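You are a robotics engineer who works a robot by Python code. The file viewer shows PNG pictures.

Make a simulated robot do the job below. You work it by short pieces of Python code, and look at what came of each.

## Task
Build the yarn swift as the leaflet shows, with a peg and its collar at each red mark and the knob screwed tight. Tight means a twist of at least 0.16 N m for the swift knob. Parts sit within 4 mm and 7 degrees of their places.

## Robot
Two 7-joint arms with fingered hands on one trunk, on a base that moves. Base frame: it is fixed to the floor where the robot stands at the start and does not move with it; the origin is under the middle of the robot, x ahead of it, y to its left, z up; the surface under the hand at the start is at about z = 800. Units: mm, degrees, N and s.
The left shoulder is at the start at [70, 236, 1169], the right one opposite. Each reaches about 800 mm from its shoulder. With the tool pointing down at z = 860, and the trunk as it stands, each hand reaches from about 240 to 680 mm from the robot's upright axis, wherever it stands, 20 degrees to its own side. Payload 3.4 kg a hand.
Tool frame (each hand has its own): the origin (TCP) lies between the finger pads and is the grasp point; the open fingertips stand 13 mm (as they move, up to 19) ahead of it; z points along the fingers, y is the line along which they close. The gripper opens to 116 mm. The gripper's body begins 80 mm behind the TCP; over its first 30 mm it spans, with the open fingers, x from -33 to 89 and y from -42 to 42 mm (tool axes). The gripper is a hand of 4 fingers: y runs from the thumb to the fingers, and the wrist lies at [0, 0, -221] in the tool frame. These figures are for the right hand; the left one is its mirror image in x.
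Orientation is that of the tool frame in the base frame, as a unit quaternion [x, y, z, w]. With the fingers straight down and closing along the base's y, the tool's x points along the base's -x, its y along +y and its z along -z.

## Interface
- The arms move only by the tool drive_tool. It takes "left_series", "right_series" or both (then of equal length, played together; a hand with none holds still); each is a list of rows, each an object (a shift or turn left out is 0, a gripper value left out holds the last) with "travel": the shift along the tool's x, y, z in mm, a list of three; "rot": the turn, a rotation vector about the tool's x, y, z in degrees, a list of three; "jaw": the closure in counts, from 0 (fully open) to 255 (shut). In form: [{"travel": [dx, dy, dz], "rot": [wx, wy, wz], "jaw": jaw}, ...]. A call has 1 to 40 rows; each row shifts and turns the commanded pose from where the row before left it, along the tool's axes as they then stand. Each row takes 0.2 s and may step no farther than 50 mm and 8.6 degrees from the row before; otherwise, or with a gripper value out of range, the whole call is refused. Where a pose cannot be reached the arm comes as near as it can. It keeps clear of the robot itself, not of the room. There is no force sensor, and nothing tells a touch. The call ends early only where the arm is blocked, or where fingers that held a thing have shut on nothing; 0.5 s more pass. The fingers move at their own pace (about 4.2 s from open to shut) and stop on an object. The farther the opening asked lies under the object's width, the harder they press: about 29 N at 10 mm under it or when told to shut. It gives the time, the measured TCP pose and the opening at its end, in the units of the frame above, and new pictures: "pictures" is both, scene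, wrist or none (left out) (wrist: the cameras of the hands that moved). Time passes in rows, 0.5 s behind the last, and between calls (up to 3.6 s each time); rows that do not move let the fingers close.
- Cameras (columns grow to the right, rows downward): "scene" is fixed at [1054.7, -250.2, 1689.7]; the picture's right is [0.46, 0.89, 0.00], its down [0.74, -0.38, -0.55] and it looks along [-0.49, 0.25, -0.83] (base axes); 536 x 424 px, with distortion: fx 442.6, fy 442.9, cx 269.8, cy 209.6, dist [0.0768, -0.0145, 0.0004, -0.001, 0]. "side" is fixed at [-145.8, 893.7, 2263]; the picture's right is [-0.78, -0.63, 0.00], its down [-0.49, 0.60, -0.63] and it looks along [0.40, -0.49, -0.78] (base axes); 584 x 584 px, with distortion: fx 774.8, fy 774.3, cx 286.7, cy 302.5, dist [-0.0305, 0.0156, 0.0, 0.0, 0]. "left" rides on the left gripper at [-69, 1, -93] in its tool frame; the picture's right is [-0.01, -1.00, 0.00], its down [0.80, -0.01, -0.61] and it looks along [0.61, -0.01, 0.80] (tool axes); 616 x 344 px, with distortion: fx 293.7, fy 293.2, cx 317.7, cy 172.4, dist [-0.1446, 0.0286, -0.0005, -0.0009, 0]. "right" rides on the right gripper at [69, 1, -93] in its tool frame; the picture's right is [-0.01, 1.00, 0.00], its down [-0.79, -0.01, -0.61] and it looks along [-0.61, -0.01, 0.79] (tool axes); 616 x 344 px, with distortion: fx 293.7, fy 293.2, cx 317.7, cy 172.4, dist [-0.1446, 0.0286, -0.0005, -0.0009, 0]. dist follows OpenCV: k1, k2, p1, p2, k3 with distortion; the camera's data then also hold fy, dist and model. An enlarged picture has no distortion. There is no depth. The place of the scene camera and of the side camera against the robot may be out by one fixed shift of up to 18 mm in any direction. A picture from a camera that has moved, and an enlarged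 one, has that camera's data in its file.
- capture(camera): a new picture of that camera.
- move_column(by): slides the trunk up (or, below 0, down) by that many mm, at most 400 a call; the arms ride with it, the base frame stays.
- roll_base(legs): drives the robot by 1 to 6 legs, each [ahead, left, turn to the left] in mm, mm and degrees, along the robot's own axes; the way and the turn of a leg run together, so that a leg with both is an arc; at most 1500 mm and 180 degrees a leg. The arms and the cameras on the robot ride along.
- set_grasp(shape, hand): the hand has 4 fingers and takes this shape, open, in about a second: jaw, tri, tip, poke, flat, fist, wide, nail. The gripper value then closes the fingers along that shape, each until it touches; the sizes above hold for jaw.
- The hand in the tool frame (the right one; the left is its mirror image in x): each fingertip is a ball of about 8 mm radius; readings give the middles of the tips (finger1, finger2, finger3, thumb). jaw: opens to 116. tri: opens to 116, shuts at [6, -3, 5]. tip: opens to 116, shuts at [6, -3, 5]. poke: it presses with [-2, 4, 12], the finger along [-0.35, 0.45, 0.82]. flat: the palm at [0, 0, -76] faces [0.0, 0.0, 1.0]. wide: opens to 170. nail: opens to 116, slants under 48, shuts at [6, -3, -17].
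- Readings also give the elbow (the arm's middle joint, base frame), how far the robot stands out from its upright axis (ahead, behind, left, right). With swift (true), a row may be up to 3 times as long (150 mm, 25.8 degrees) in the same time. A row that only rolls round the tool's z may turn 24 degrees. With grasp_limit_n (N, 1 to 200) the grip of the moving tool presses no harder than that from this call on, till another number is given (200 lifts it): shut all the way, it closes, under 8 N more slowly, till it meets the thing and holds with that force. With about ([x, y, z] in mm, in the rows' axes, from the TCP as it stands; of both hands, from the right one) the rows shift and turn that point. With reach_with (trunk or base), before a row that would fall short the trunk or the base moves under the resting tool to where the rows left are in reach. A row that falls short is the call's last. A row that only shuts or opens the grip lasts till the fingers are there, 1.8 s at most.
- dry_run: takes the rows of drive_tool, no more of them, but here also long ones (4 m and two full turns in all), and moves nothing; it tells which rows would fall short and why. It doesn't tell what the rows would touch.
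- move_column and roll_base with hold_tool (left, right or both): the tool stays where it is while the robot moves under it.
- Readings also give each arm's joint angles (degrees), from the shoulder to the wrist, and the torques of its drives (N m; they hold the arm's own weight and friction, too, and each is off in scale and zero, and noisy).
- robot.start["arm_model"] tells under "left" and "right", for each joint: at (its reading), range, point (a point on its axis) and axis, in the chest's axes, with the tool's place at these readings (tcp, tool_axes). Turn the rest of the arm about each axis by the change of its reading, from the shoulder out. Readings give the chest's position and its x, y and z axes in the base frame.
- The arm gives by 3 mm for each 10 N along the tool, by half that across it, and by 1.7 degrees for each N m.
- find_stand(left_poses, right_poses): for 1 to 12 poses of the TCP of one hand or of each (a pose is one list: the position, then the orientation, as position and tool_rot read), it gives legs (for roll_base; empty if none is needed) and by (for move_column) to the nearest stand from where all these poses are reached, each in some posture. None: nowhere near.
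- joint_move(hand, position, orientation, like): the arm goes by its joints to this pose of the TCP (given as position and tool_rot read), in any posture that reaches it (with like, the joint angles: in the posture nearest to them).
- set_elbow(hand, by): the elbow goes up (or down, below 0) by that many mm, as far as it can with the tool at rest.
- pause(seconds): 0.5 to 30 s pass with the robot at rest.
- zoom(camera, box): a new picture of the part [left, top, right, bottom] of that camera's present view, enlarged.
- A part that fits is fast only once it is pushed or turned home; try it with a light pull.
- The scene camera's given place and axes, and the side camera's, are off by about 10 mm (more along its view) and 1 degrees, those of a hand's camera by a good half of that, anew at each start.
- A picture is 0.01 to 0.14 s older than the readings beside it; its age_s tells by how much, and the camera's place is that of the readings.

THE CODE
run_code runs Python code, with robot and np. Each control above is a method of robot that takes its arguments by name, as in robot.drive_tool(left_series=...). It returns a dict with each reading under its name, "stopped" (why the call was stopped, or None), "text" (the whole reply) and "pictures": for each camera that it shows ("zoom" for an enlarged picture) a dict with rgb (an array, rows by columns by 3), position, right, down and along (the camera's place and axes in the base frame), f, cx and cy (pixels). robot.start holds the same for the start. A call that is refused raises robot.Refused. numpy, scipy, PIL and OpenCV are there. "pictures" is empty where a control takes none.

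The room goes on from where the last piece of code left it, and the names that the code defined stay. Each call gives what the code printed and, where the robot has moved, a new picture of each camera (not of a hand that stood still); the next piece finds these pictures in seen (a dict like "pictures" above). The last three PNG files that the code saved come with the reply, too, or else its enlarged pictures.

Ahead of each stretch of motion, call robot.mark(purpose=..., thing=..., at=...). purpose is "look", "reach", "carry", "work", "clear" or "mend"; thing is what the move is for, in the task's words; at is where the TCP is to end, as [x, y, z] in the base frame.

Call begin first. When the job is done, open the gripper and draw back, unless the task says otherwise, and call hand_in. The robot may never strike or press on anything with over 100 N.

Request:
begin()

```text
The code runs in /workdir/runs/start0.
time_s: 0.0
left_position: [408.6, 248.1, 1107.9]
left_tool_rot: [0.0, 1.0, 0.0, -0.001]
left_opening: 115.9
left_shape: jaw
left_fingertips: [[-18.3, 66.0, 5.1], [18.5, 66.6, 5.5], [19.2, -65.5, 5.2], [-19.3, -65.7, 5.5]]
left_joint angles: [94.9, 59.3, -65.7, 111.8, 103.8, -115.2, 146.2]
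left_joint torques: [12.52, -0.62, 5.4, -0.07, -0.04, -0.01, 0.19]
left_elbow: [230.7, 456.3, 1196.4]
right_position: [410.5, -157.8, 1106.5]
right_tool_rot: [0.0, 1.0, 0.0, -0.001]
right_opening: 116.0
right_shape: jaw
right_fingertips: [[19.6, 66.1, 5.2], [-19.1, 65.9, 4.6], [-18.7, -65.5, 4.8], [18.3, -66.6, 5.0]]
right_joint angles: [93.1, 42.8, -64.4, 109.3, -77.9, 115.2, 159.7]
right_joint torques: [11.51, -0.73, 5.21, -0.87, 0.03, -0.02, -0.07]
right_elbow: [286.6, -400.6, 1193.8]
trunk travel left (down, up): [-676.0, 264.0]
robot x, y, heading: [1.9, 0.2, -0.0]
stands out: [504.0, 263.0, 530.0, 474.0]
chest position: [2.0, 1.5, 1169.1]
chest axes: [[1.0, 0.0, -0.0026], [0.0, 1.0, -0.0003], [0.0026, 0.0003, 1.0]]
at 0 s; pictures: scene, right, left, side
```

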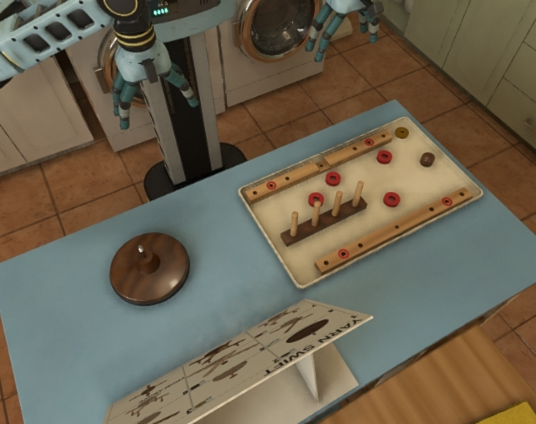

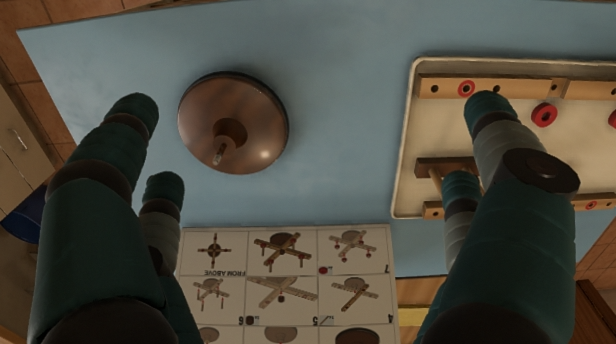

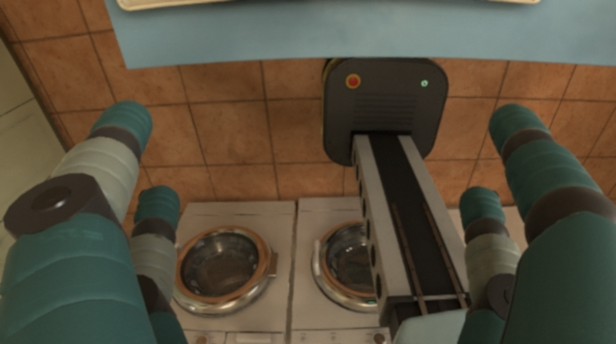

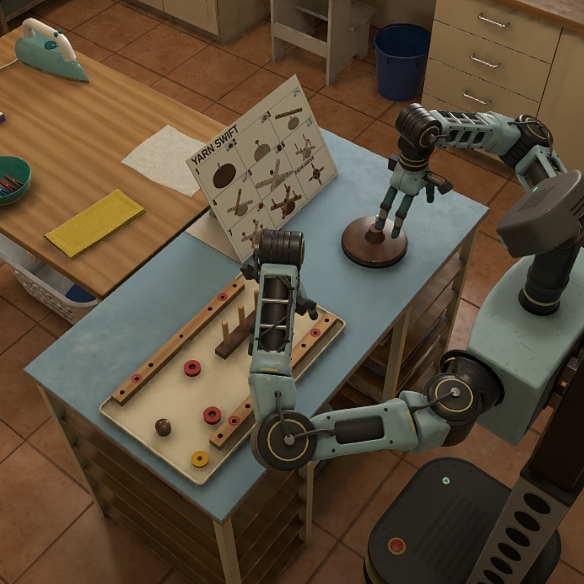

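```python
from PIL import Image
import cv2
print(robot.start.keys())
print(robot.start['arm_model'])
def save(p,name):
    Image.fromarray(p['rgb']).save(name)
z=robot.zoom(camera='side',box=[180,70,370,260]); p=z['pictures']['zoom']; print(p['rgb'].shape, {k:v for k,v in p.items() if k!='rgb'}); save(p,'a.png')
z=robot.zoom(camera='right',box=[170,215,410,344]); p=z['pictures']['zoom']; Image.fromarray(p['rgb'][::-1,::-1]).save('b.png')
z=robot.zoom(camera='scene',box=[230,100,490,300]); p=z['pictures']['zoom']; save(p,'c.png')
print(z['text'])
```

```text
dict_keys(['stopped', 'text', 'time_s', 'left_position', 'left_tool_rot', 'left_opening', 'left_shape', 'left_fingertips', 'left_joint angles', 'left_joint torques', 'left_elbow', 'right_position', 'right_tool_rot', 'right_opening', 'right_shape', 'right_fingertips', 'right_joint angles', 'right_joint torques', 'right_elbow', 'trunk travel left (down, up)', 'robot x, y, heading', 'stands out', 'chest position', 'chest axes', 'pictures', 'arm_model'])
{'left': {'at': [94.9, 59.26, -65.73, 111.76, 103.82, -115.19, 146.17], 'range': [[-66.0, 170.0], [-23.0, 147.0], [-147.0, 147.0], [2.0, 144.0], [-164.0, 164.0], [-115.0, 115.0], [-172.0, 172.0]], 'point': [[66.9, 168.8, 0.3], [66.9, 235.7, 0.3], [108.7, 306.2, 4.1], [227.5, 457.4, 26.4], [297.8, 402.3, 74.2], [401.5, 247.2, 162.4], [401.7, 247.2, 107.4]], 'axis': [[0.0, -1.0, -0.0003], [-0.088, -0.0003, 0.9961], [-0.5092, -0.8594, -0.0453], [0.4321, -0.2099, -0.877], [-0.5024, 0.7516, -0.4274], [-0.8304, -0.5571, -0.0035], [-0.0039, -0.0003, 1.0]], 'slides': [False, False, False, False, False, False, False], 'tcp': [402.3, 247.3, -59.0], 'tool_axes': [[-1.0, -0.0005, -0.0039], [-0.0005, 1.0, 0.0003], [0.0039, 0.0003, -1.0]]}, 'right': {'at': [93.09, 42.79, -64.36, 109.25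, -77.93, 115.19, 159.67], 'range': [[-66.0, 170.0], [-23.0, 147.0], [-147.0, 147.0], [2.0, 144.0], [-164.0, 164.0], [-115.0, 115.0], [-172.0, 172.0]], 'point': [[66.9, -169.6, 0.2], [66.9, -236.5, 0.2], [127.0, -292.2, 3.6], [284.1, -403.3, 24.9], [339.9, -333.0, 71.9], [404.4, -157.9, 160.1], [404.6, -157.9, 105.1]], 'axis': [[0.0, -1.0, -0.0003], [0.0566, 0.0003, -0.9984], [0.7327, -0.6793, 0.0413], [-0.3445, -0.3179, 0.8833], [0.3125, 0.8484, 0.4272], [-0.9377, 0.3473, -0.0039], [0.0042, 0.0003, -1.0]], 'slides': [False, False, False, False, False, False, False], 'tcp': [405.3, -157.9, -61.4], 'tool_axes': [[-1.0, -0.0001, -0.0042], [-0.0001, 1.0, 0.0003], [0.0042, 0.0003, -1.0]]}}
(584, 584, 3) {'position': array([-145.8,  893.7, 2263. ]), 'right': array([-0.7767, -0.6299,  0.    ]), 'down': array([-0.4887,  0.6026, -0.6309]), 'along': array([ 0.3974, -0.49  , -0.7758]), 'f': 2370.9, 'cx': 327.9, 'cy': 714.2, 'age_s': 0.075}
2.09 times; it has an f, cx and cy of its own
at 0 s; pictures: a.png, b.png, c.png
```

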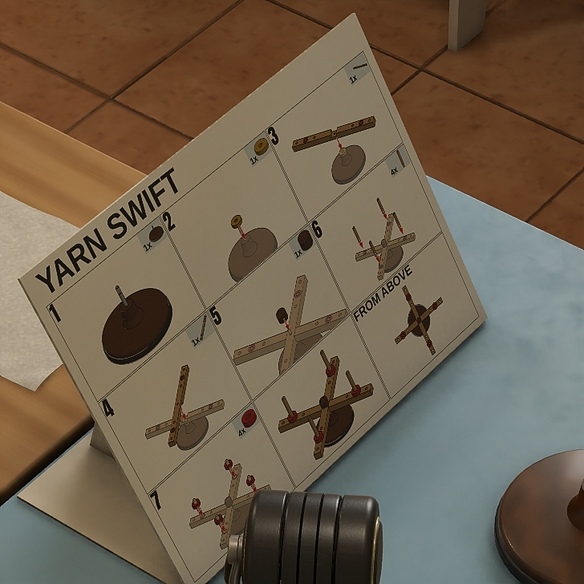

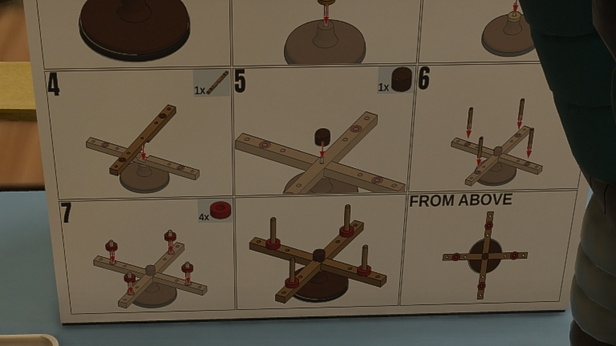

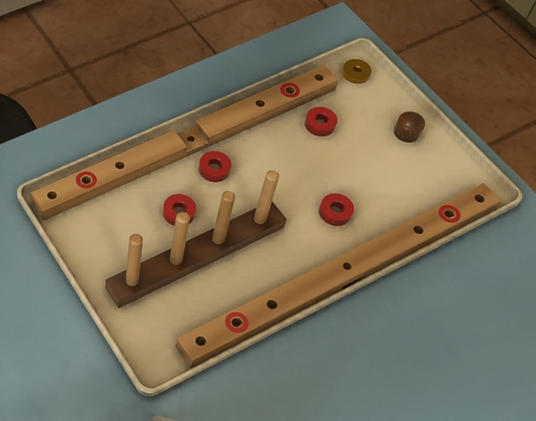

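```python
def zoom(cam,box,name=None,flip=False):
    z=robot.zoom(camera=cam,box=box); p=z['pictures']['zoom']
    if name:
        im=p['rgb'][::-1,::-1] if flip else p['rgb']
        Image.fromarray(im).resize((im.shape[1]*2,im.shape[0]*2),Image.BICUBIC).save(name)
    return p
zoom('side',[240,80,335,175],'a.png')
zoom('side',[195,120,290,215],'b.png')
zoom('side',[245,135,340,230],'c.png')
```

```text
at 0 s; pictures: a.png, b.png, c.png
```

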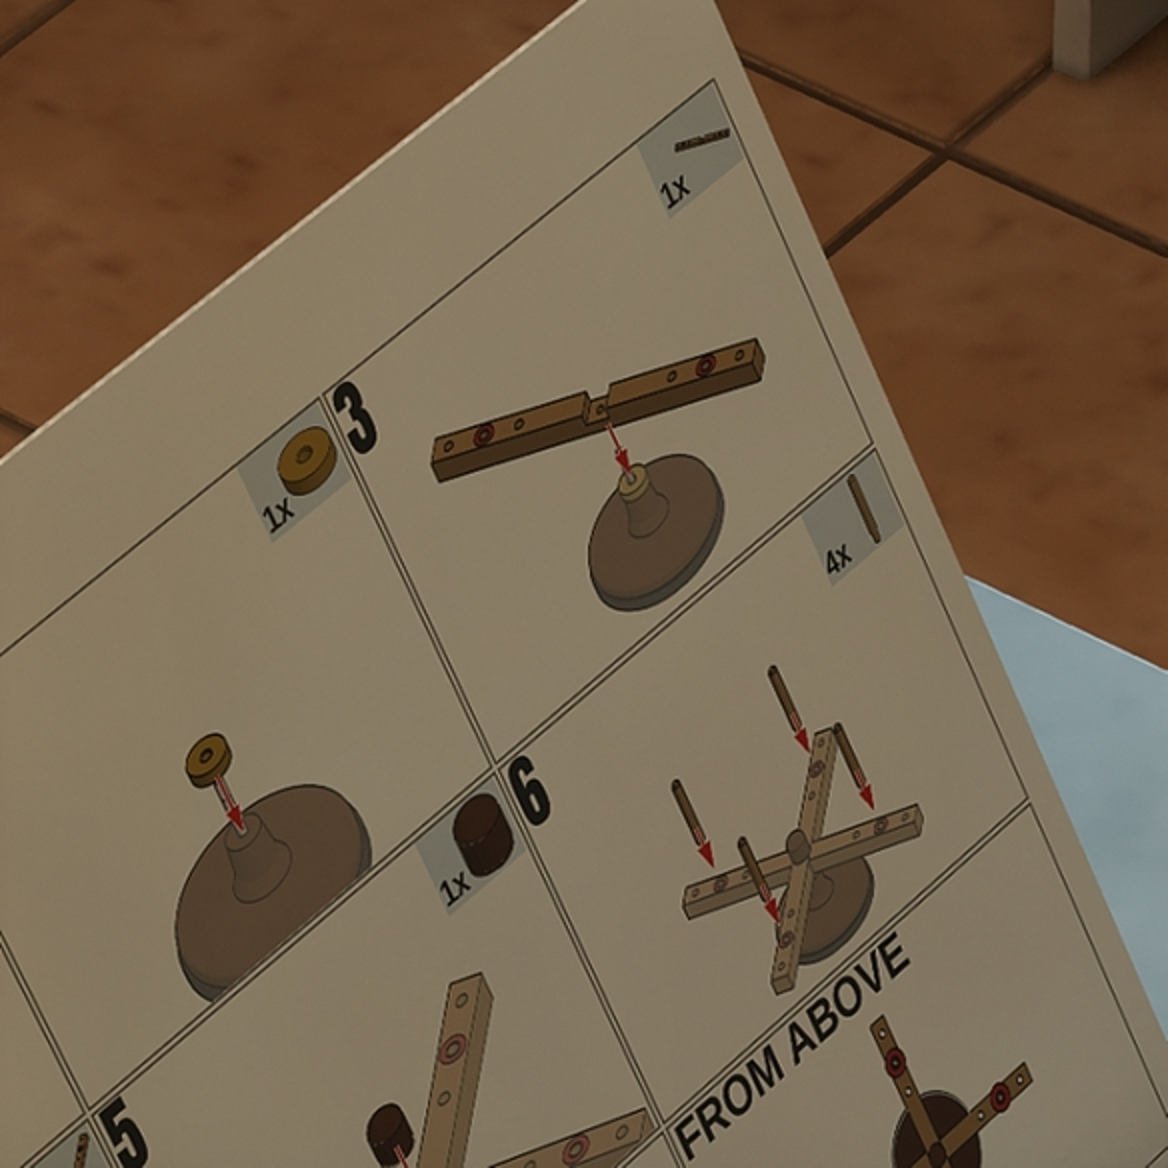

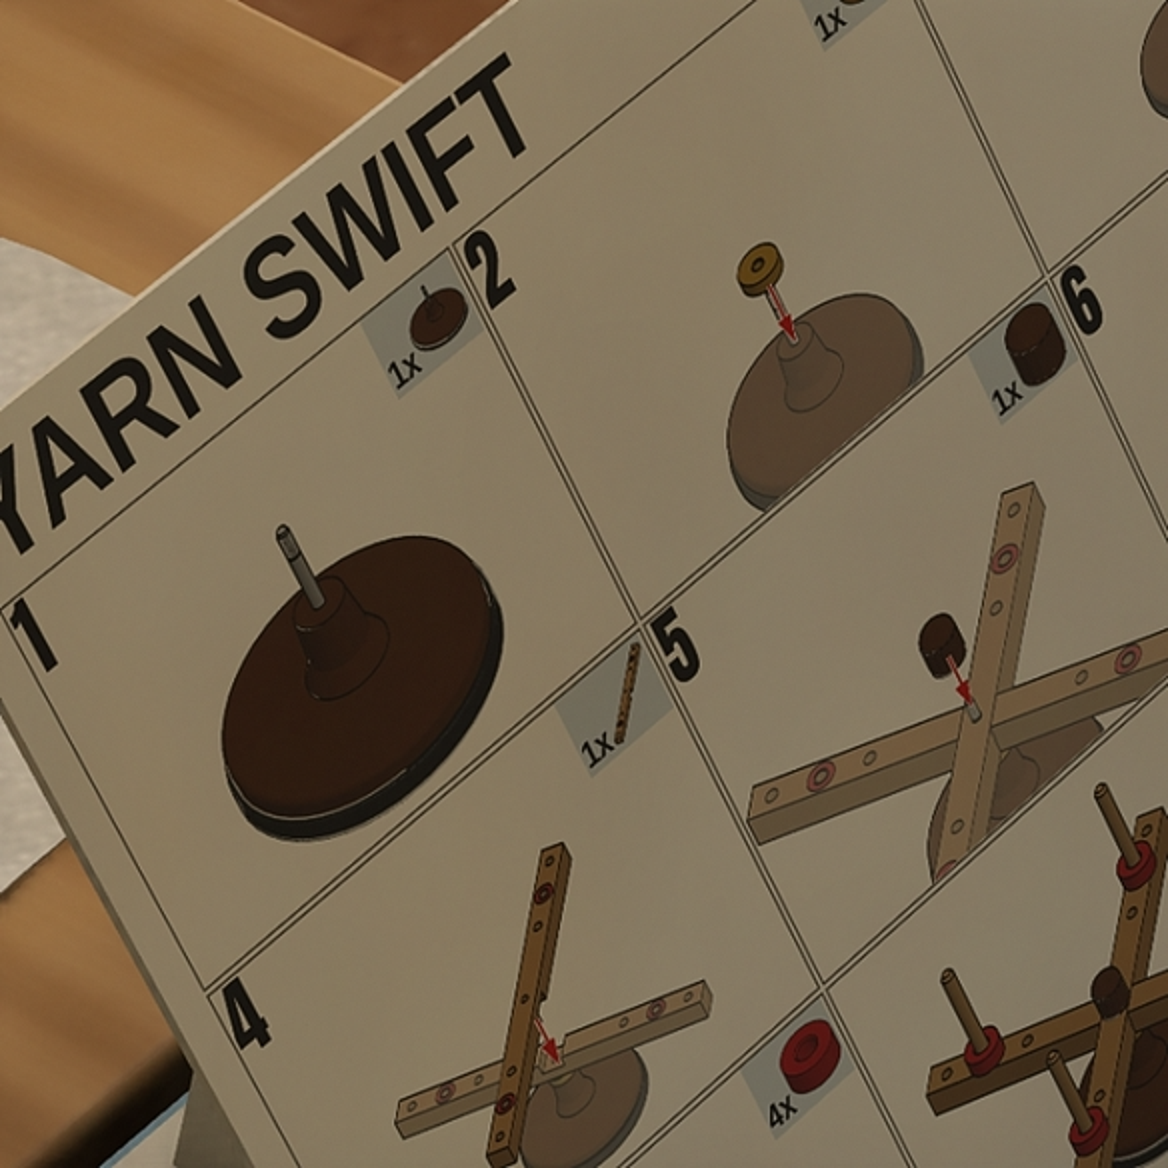

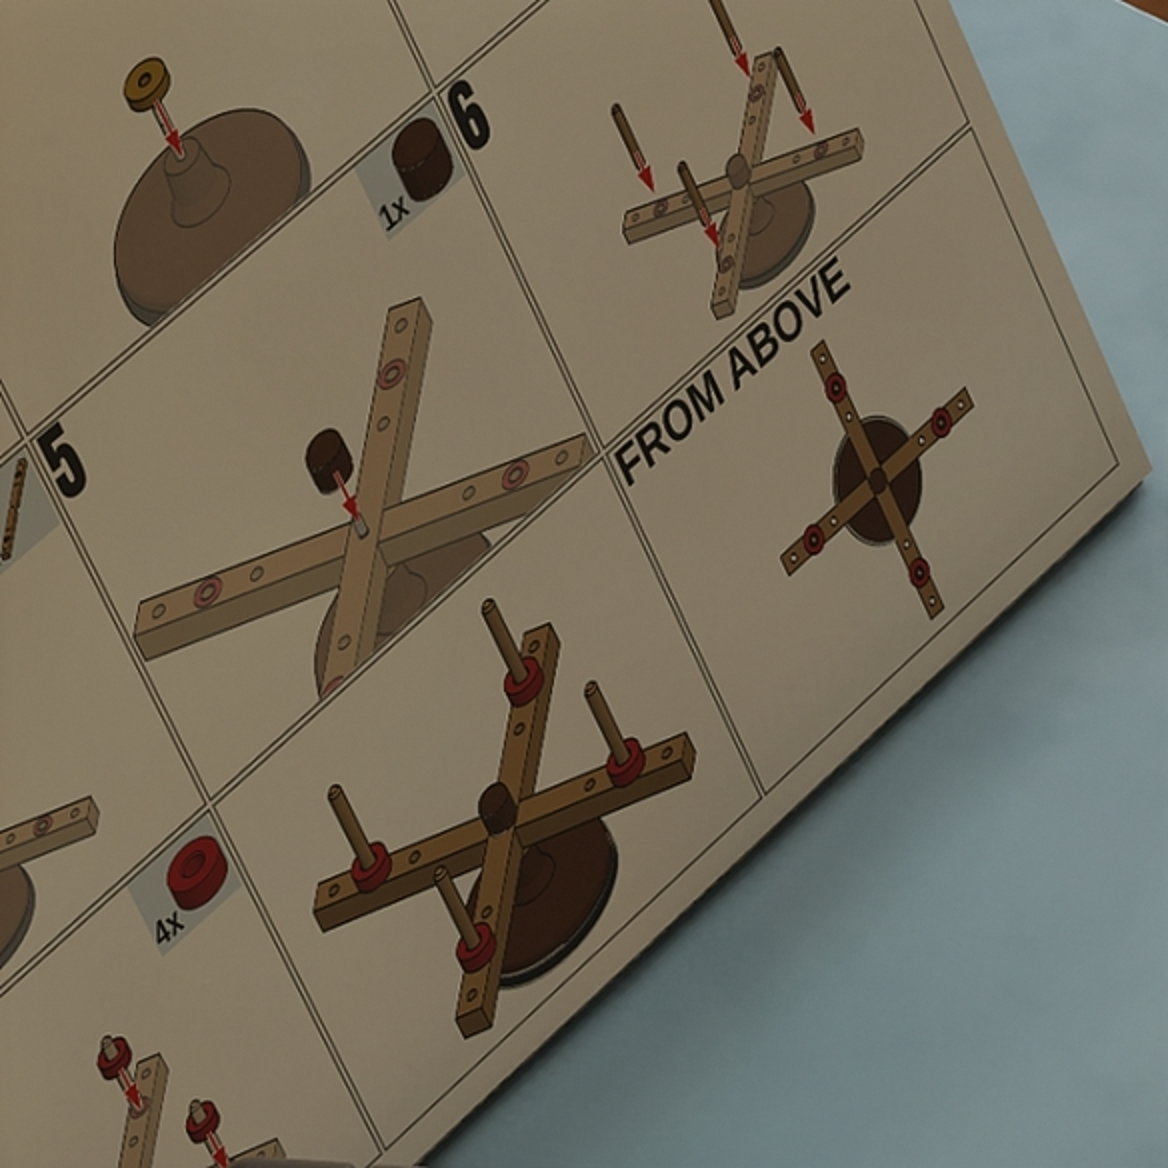

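```python
Z={}
Z['s1']=zoom('scene',[100,215,210,310],'a.png')
Z['d1']=zoom('side',[325,190,425,290],'b.png')
Z['r1']=zoom('right',[160,55,310,185],'c.png')
for k in Z: print(k,Z[k]['rgb'].shape,{a:b for a,b in Z[k].items() if a!='rgb'})
```

```text
s1 (421, 536, 3) {'position': array([1054.7, -250.2, 1689.7]), 'right': array([0.4576, 0.8891, 0.    ]), 'down': array([ 0.7408, -0.3813, -0.553 ]), 'along': array([-0.4917,  0.2531, -0.8332]), 'f': 1974.8, 'cx': 774.9, 'cy': -23.9, 'age_s': 0.093}
d1 (584, 584, 3) {'position': array([-145.8,  893.7, 2263. ]), 'right': array([-0.7767, -0.6299,  0.    ]), 'down': array([-0.4887,  0.6026, -0.6309]), 'along': array([ 0.3974, -0.49  , -0.7758]), 'f': 4514.1, 'cx': -223.2, 'cy': 656.7, 'age_s': 0.075}
r1 (346, 616, 3) {'position': array([ 342.8, -156.4, 1197.5]), 'right': array([0.0077, 1.    , 0.    ]), 'down': array([ 0.7959, -0.0061,  0.6054]), 'along': array([ 0.6054, -0.0046, -0.7959]), 'f': 732.4, 'cx': 527.6, 'cy': 313.4, 'age_s': 0.051}
at 0 s; pictures: a.png, b.png, c.png
```

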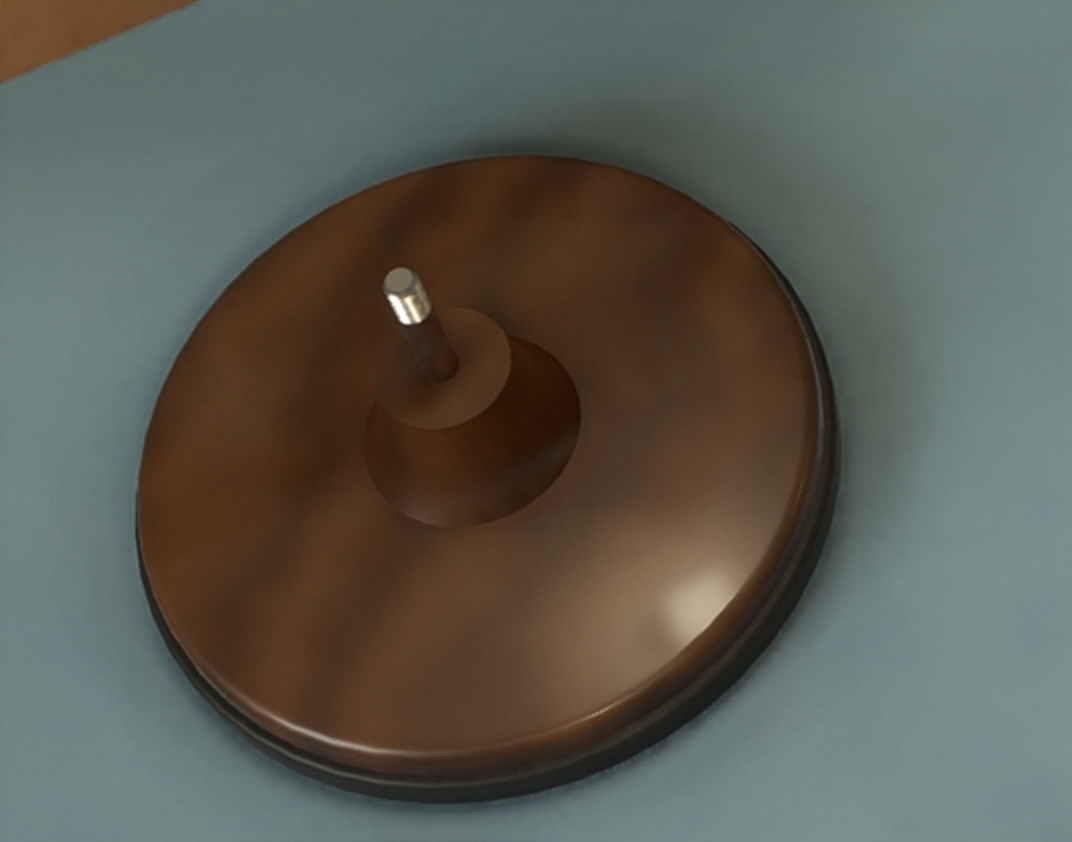

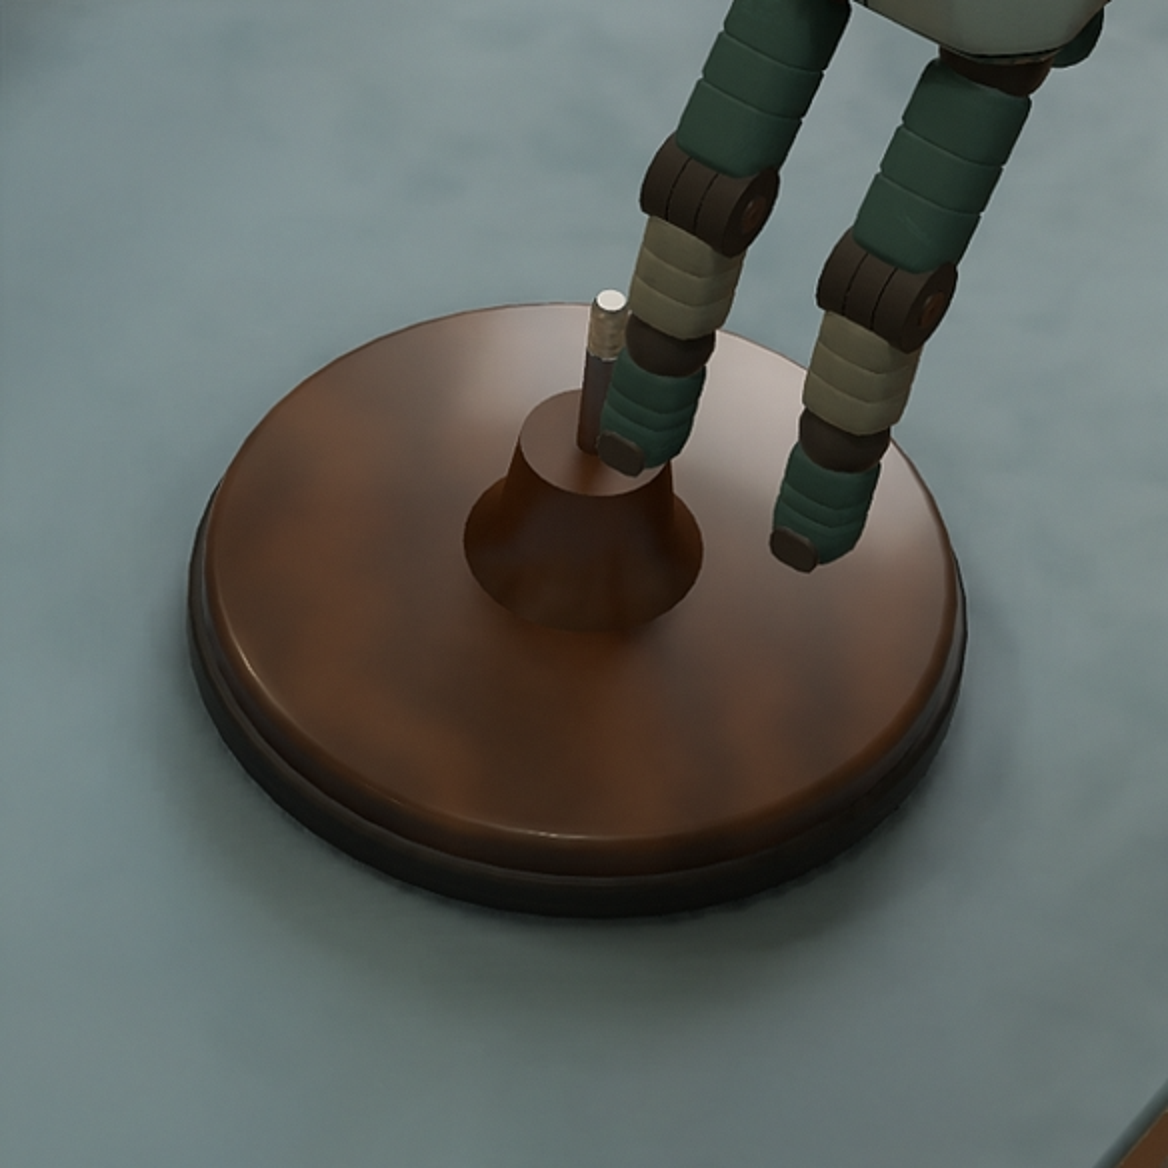

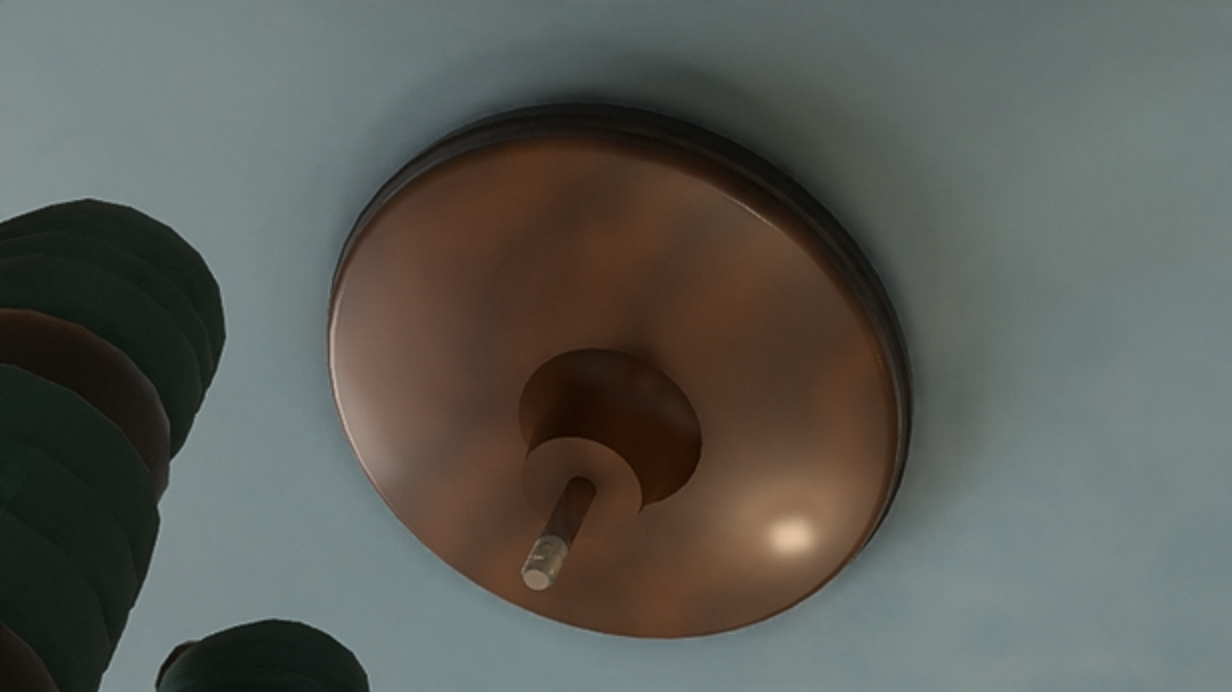

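```python
Z['s2']=zoom('scene',[350,110,490,220],'a.png')
Z['s3']=zoom('scene',[235,160,385,290],'b.png')
Z['d2']=zoom('side',[95,340,255,500],'c.png')
```

```text
at 0 s; pictures: a.png, b.png, c.png
```

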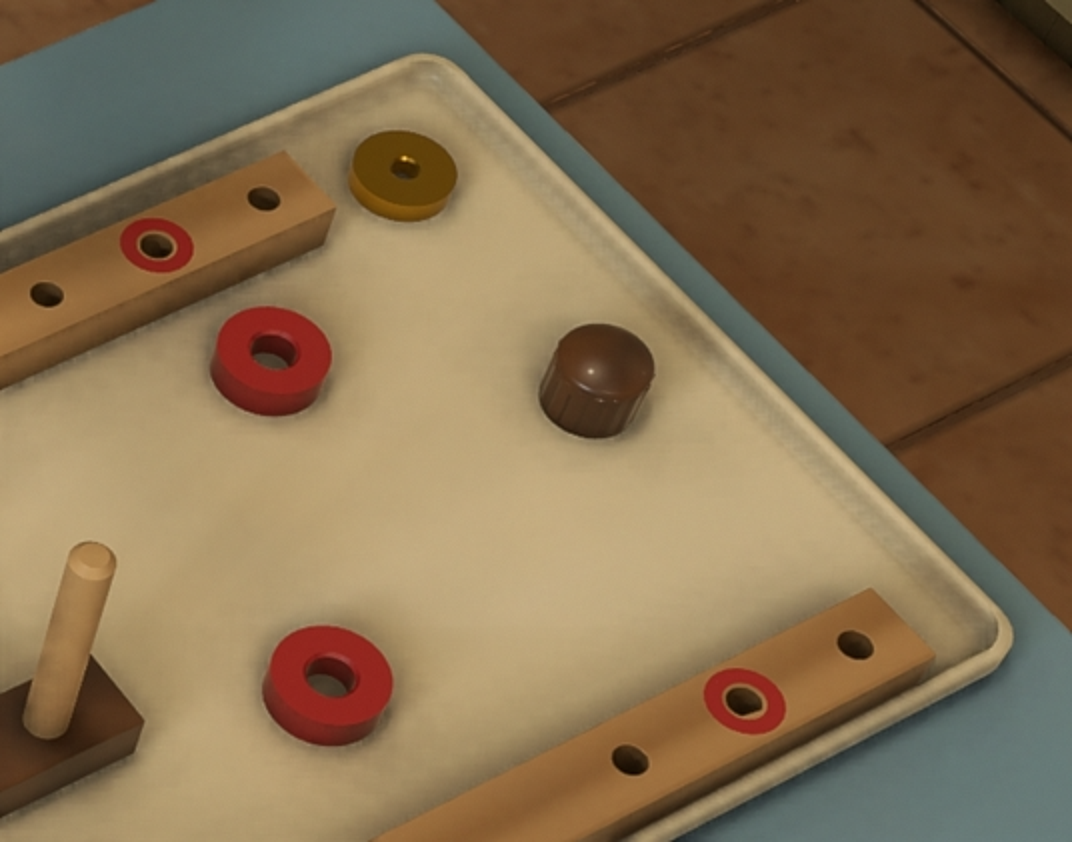

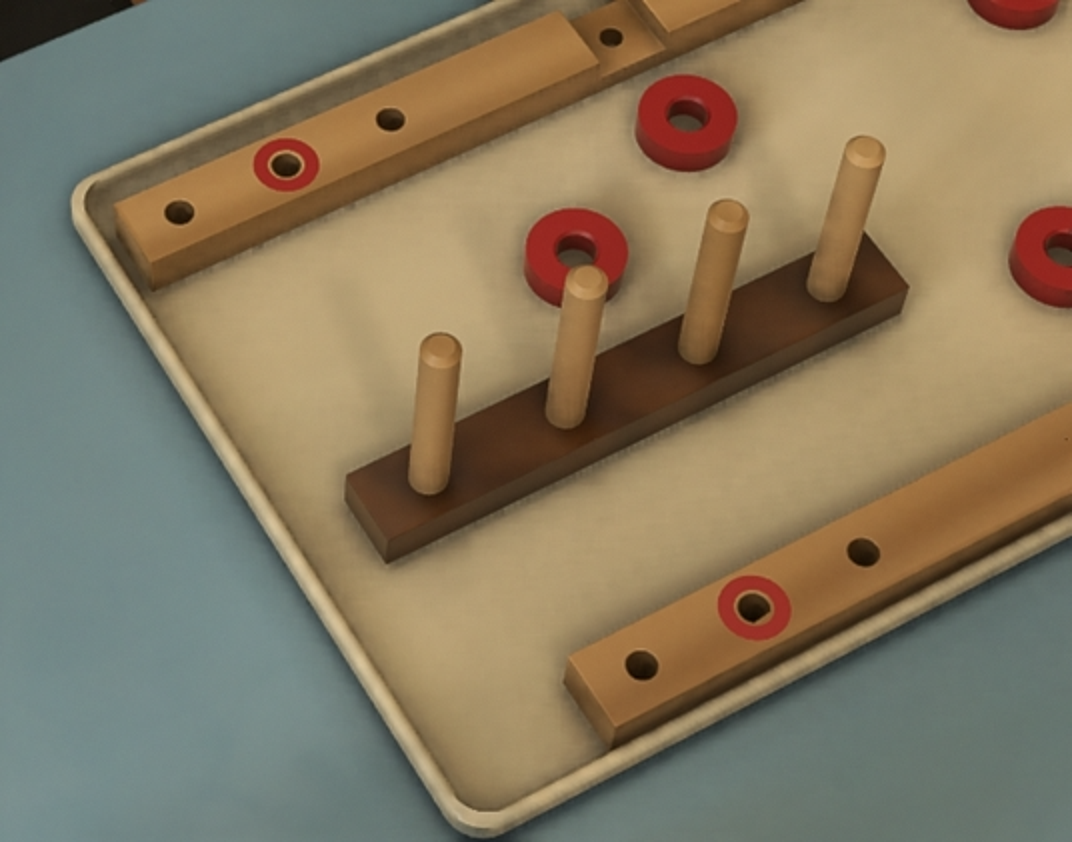

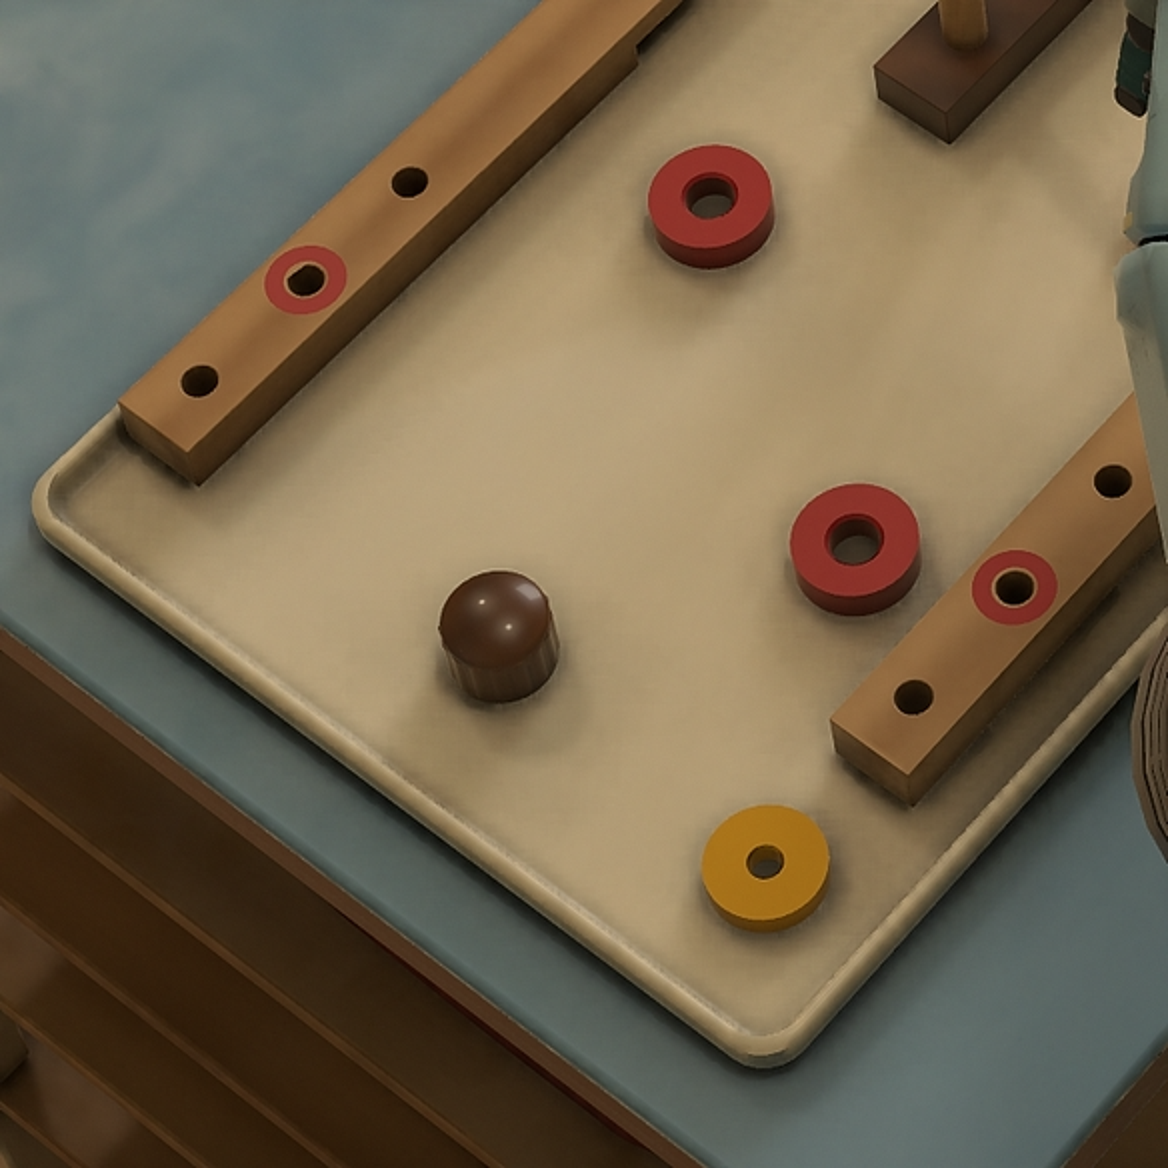

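```python
from scipy.spatial.transform import Rotation as Rot
from scipy.optimize import least_squares
np.set_printoptions(precision=2,suppress=True,linewidth=160)
def ray(p,u,v,s=2):
    u=(u+.5)/s-.5; v=(v+.5)/s-.5
    d=p['along']+p['right']*(u-p['cx'])/p['f']+p['down']*(v-p['cy'])/p['f']
    return np.array(p['position'],float),d/np.linalg.norm(d)
def tri(*rs):
    A=np.zeros((3,3));b=np.zeros(3)
    for o,d in rs:
        M=np.eye(3)-np.outer(d,d);A+=M;b+=M@o
    x=np.linalg.solve(A,b)
    return x,[round(np.linalg.norm(np.cross(x-o,d)),1) for o,d in rs]
def onz(r,z):
    o,d=r; return o+d*(z-o[2])/d[2]
print('pin top',tri(ray(Z['s1'],400,279),ray(Z['d1'],610,299),ray(Z['r1'],537,579)))
print('pin top',tri(ray(Z['s1'],400,279),ray(Z['d1'],610,299)))
print('shoulder',tri(ray(Z['s1'],443,367),ray(Z['d1'],594,441),ray(Z['r1'],581,490)))
for n,a,b in [('washer',(405,167),(765,861)),('c1',(274,349),(856,538)),('c2',(331,674),(711,195)),('Lh3',(264,198),(913,696)),('Lh2',(157,245),(1014,587)),('Lh1',(47,294),(1112,481)),('Uh3',(855,645),(199,381)),('Uh2',(744,701),(306,280)),('Uh1',(630,760),(409,182)),('knob',(604,360),(496,618))]:
    print(n,tri(ray(Z['s2'],*a),ray(Z['d2'],*b)))
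Z['r2']=zoom('right',[400,50,616,171],'a.png')
Z['r3']=zoom('right',[400,130,616,251],'b.png')
Z['d3']=zoom('side',[195,260,355,420],'c.png')
```

```text
pin top (array([ 546.72, -290.12,  915.38]), [np.float64(11.7), np.float64(18.7), np.float64(9.1)])
pin top (array([ 548.64, -294.14,  919.06]), [np.float64(14.8), np.float64(14.8)])
shoulder (array([ 546.86, -290.19,  874.04]), [np.float64(11.9), np.float64(18.5), np.float64(8.8)])
washer (array([477.56, 426.5 , 824.91]), [np.float64(10.7), np.float64(10.7)])
c1 (array([526.88, 334.86, 830.03]), [np.float64(11.3), np.float64(11.3)])
c2 (array([643.35, 273.26, 831.49]), [np.float64(11.1), np.float64(11.1)])
Lh3 (array([475.14, 365.93, 837.27]), [np.float64(11.0), np.float64(11.0)])
Lh2 (array([476.23, 321.45, 837.77]), [np.float64(11.3), np.float64(11.3)])
Lh1 (array([477.42, 276.85, 837.91]), [np.float64(11.5), np.float64(11.5)])
Uh3 (array([712.23, 419.25, 837.67]), [np.float64(9.6), np.float64(9.6)])
Uh2 (array([713.15, 374.61, 838.54]), [np.float64(10.0), np.float64(10.0)])
Uh1 (array([714.4 , 330.04, 838.87]), [np.float64(10.1), np.float64(10.1)])
knob (array([585.78, 422.14, 838.2 ]), [np.float64(10.2), np.float64(10.2)])
at 0 s; pictures: a.png, b.png, c.png
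```

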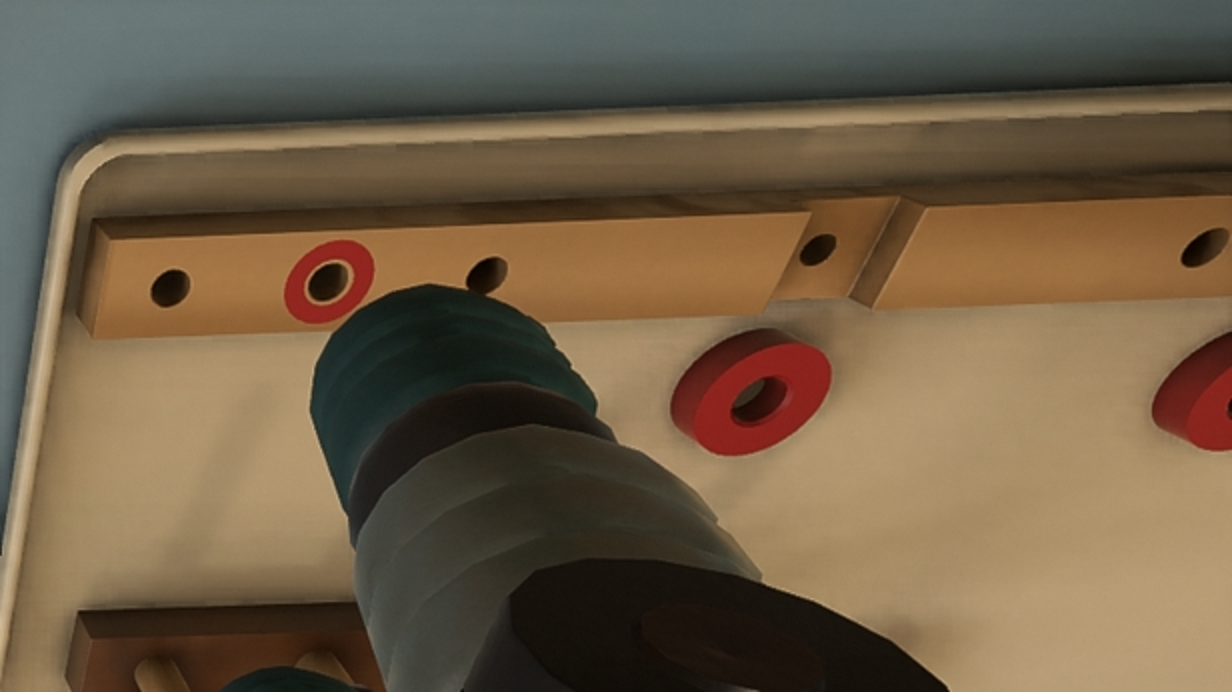

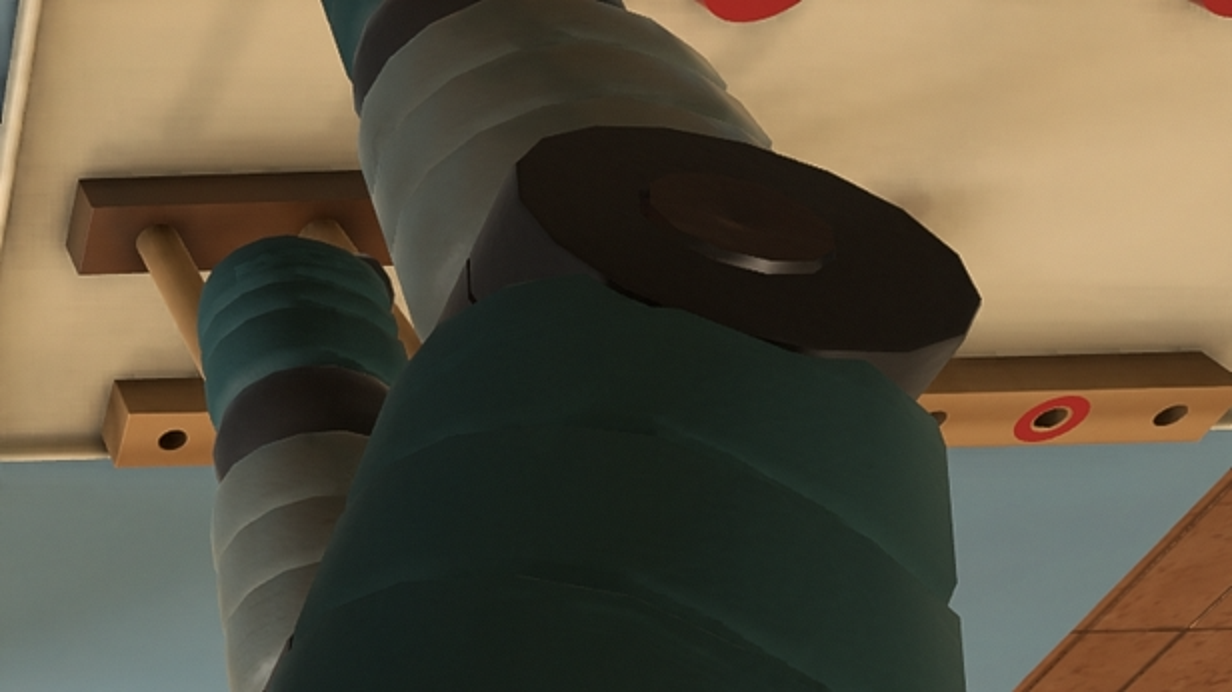

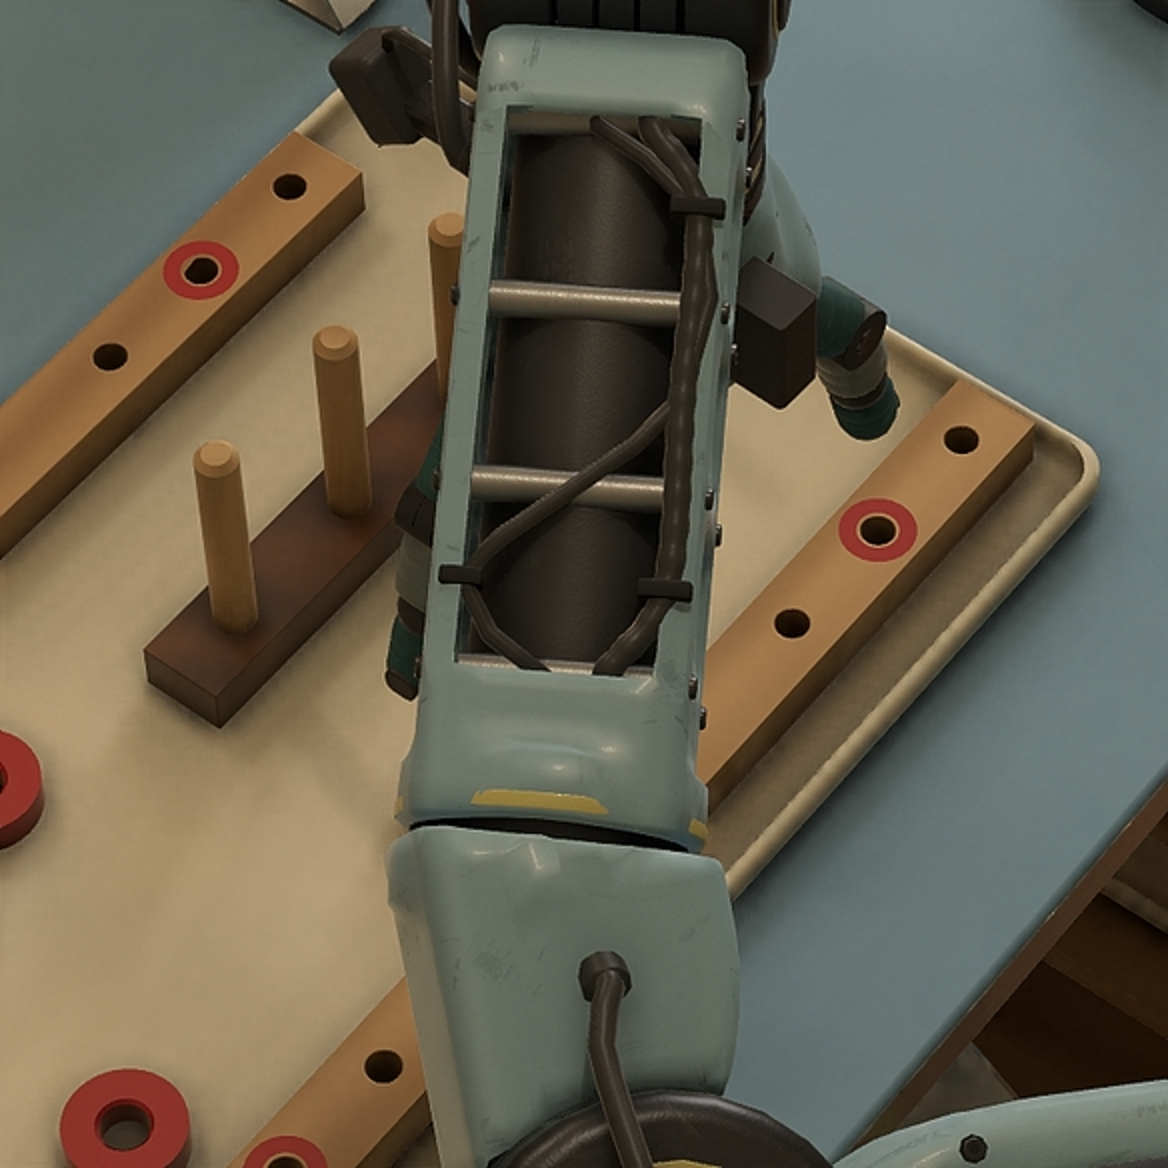

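```python
Z['s4']=zoom('scene',[95,30,225,135],'a.png')
Z['s5']=zoom('scene',[290,0,400,80],'b.png')
Z['d4']=zoom('side',[360,140,470,250],'c.png')
```

```text
at 0 s; pictures: a.png, b.png, c.png
```

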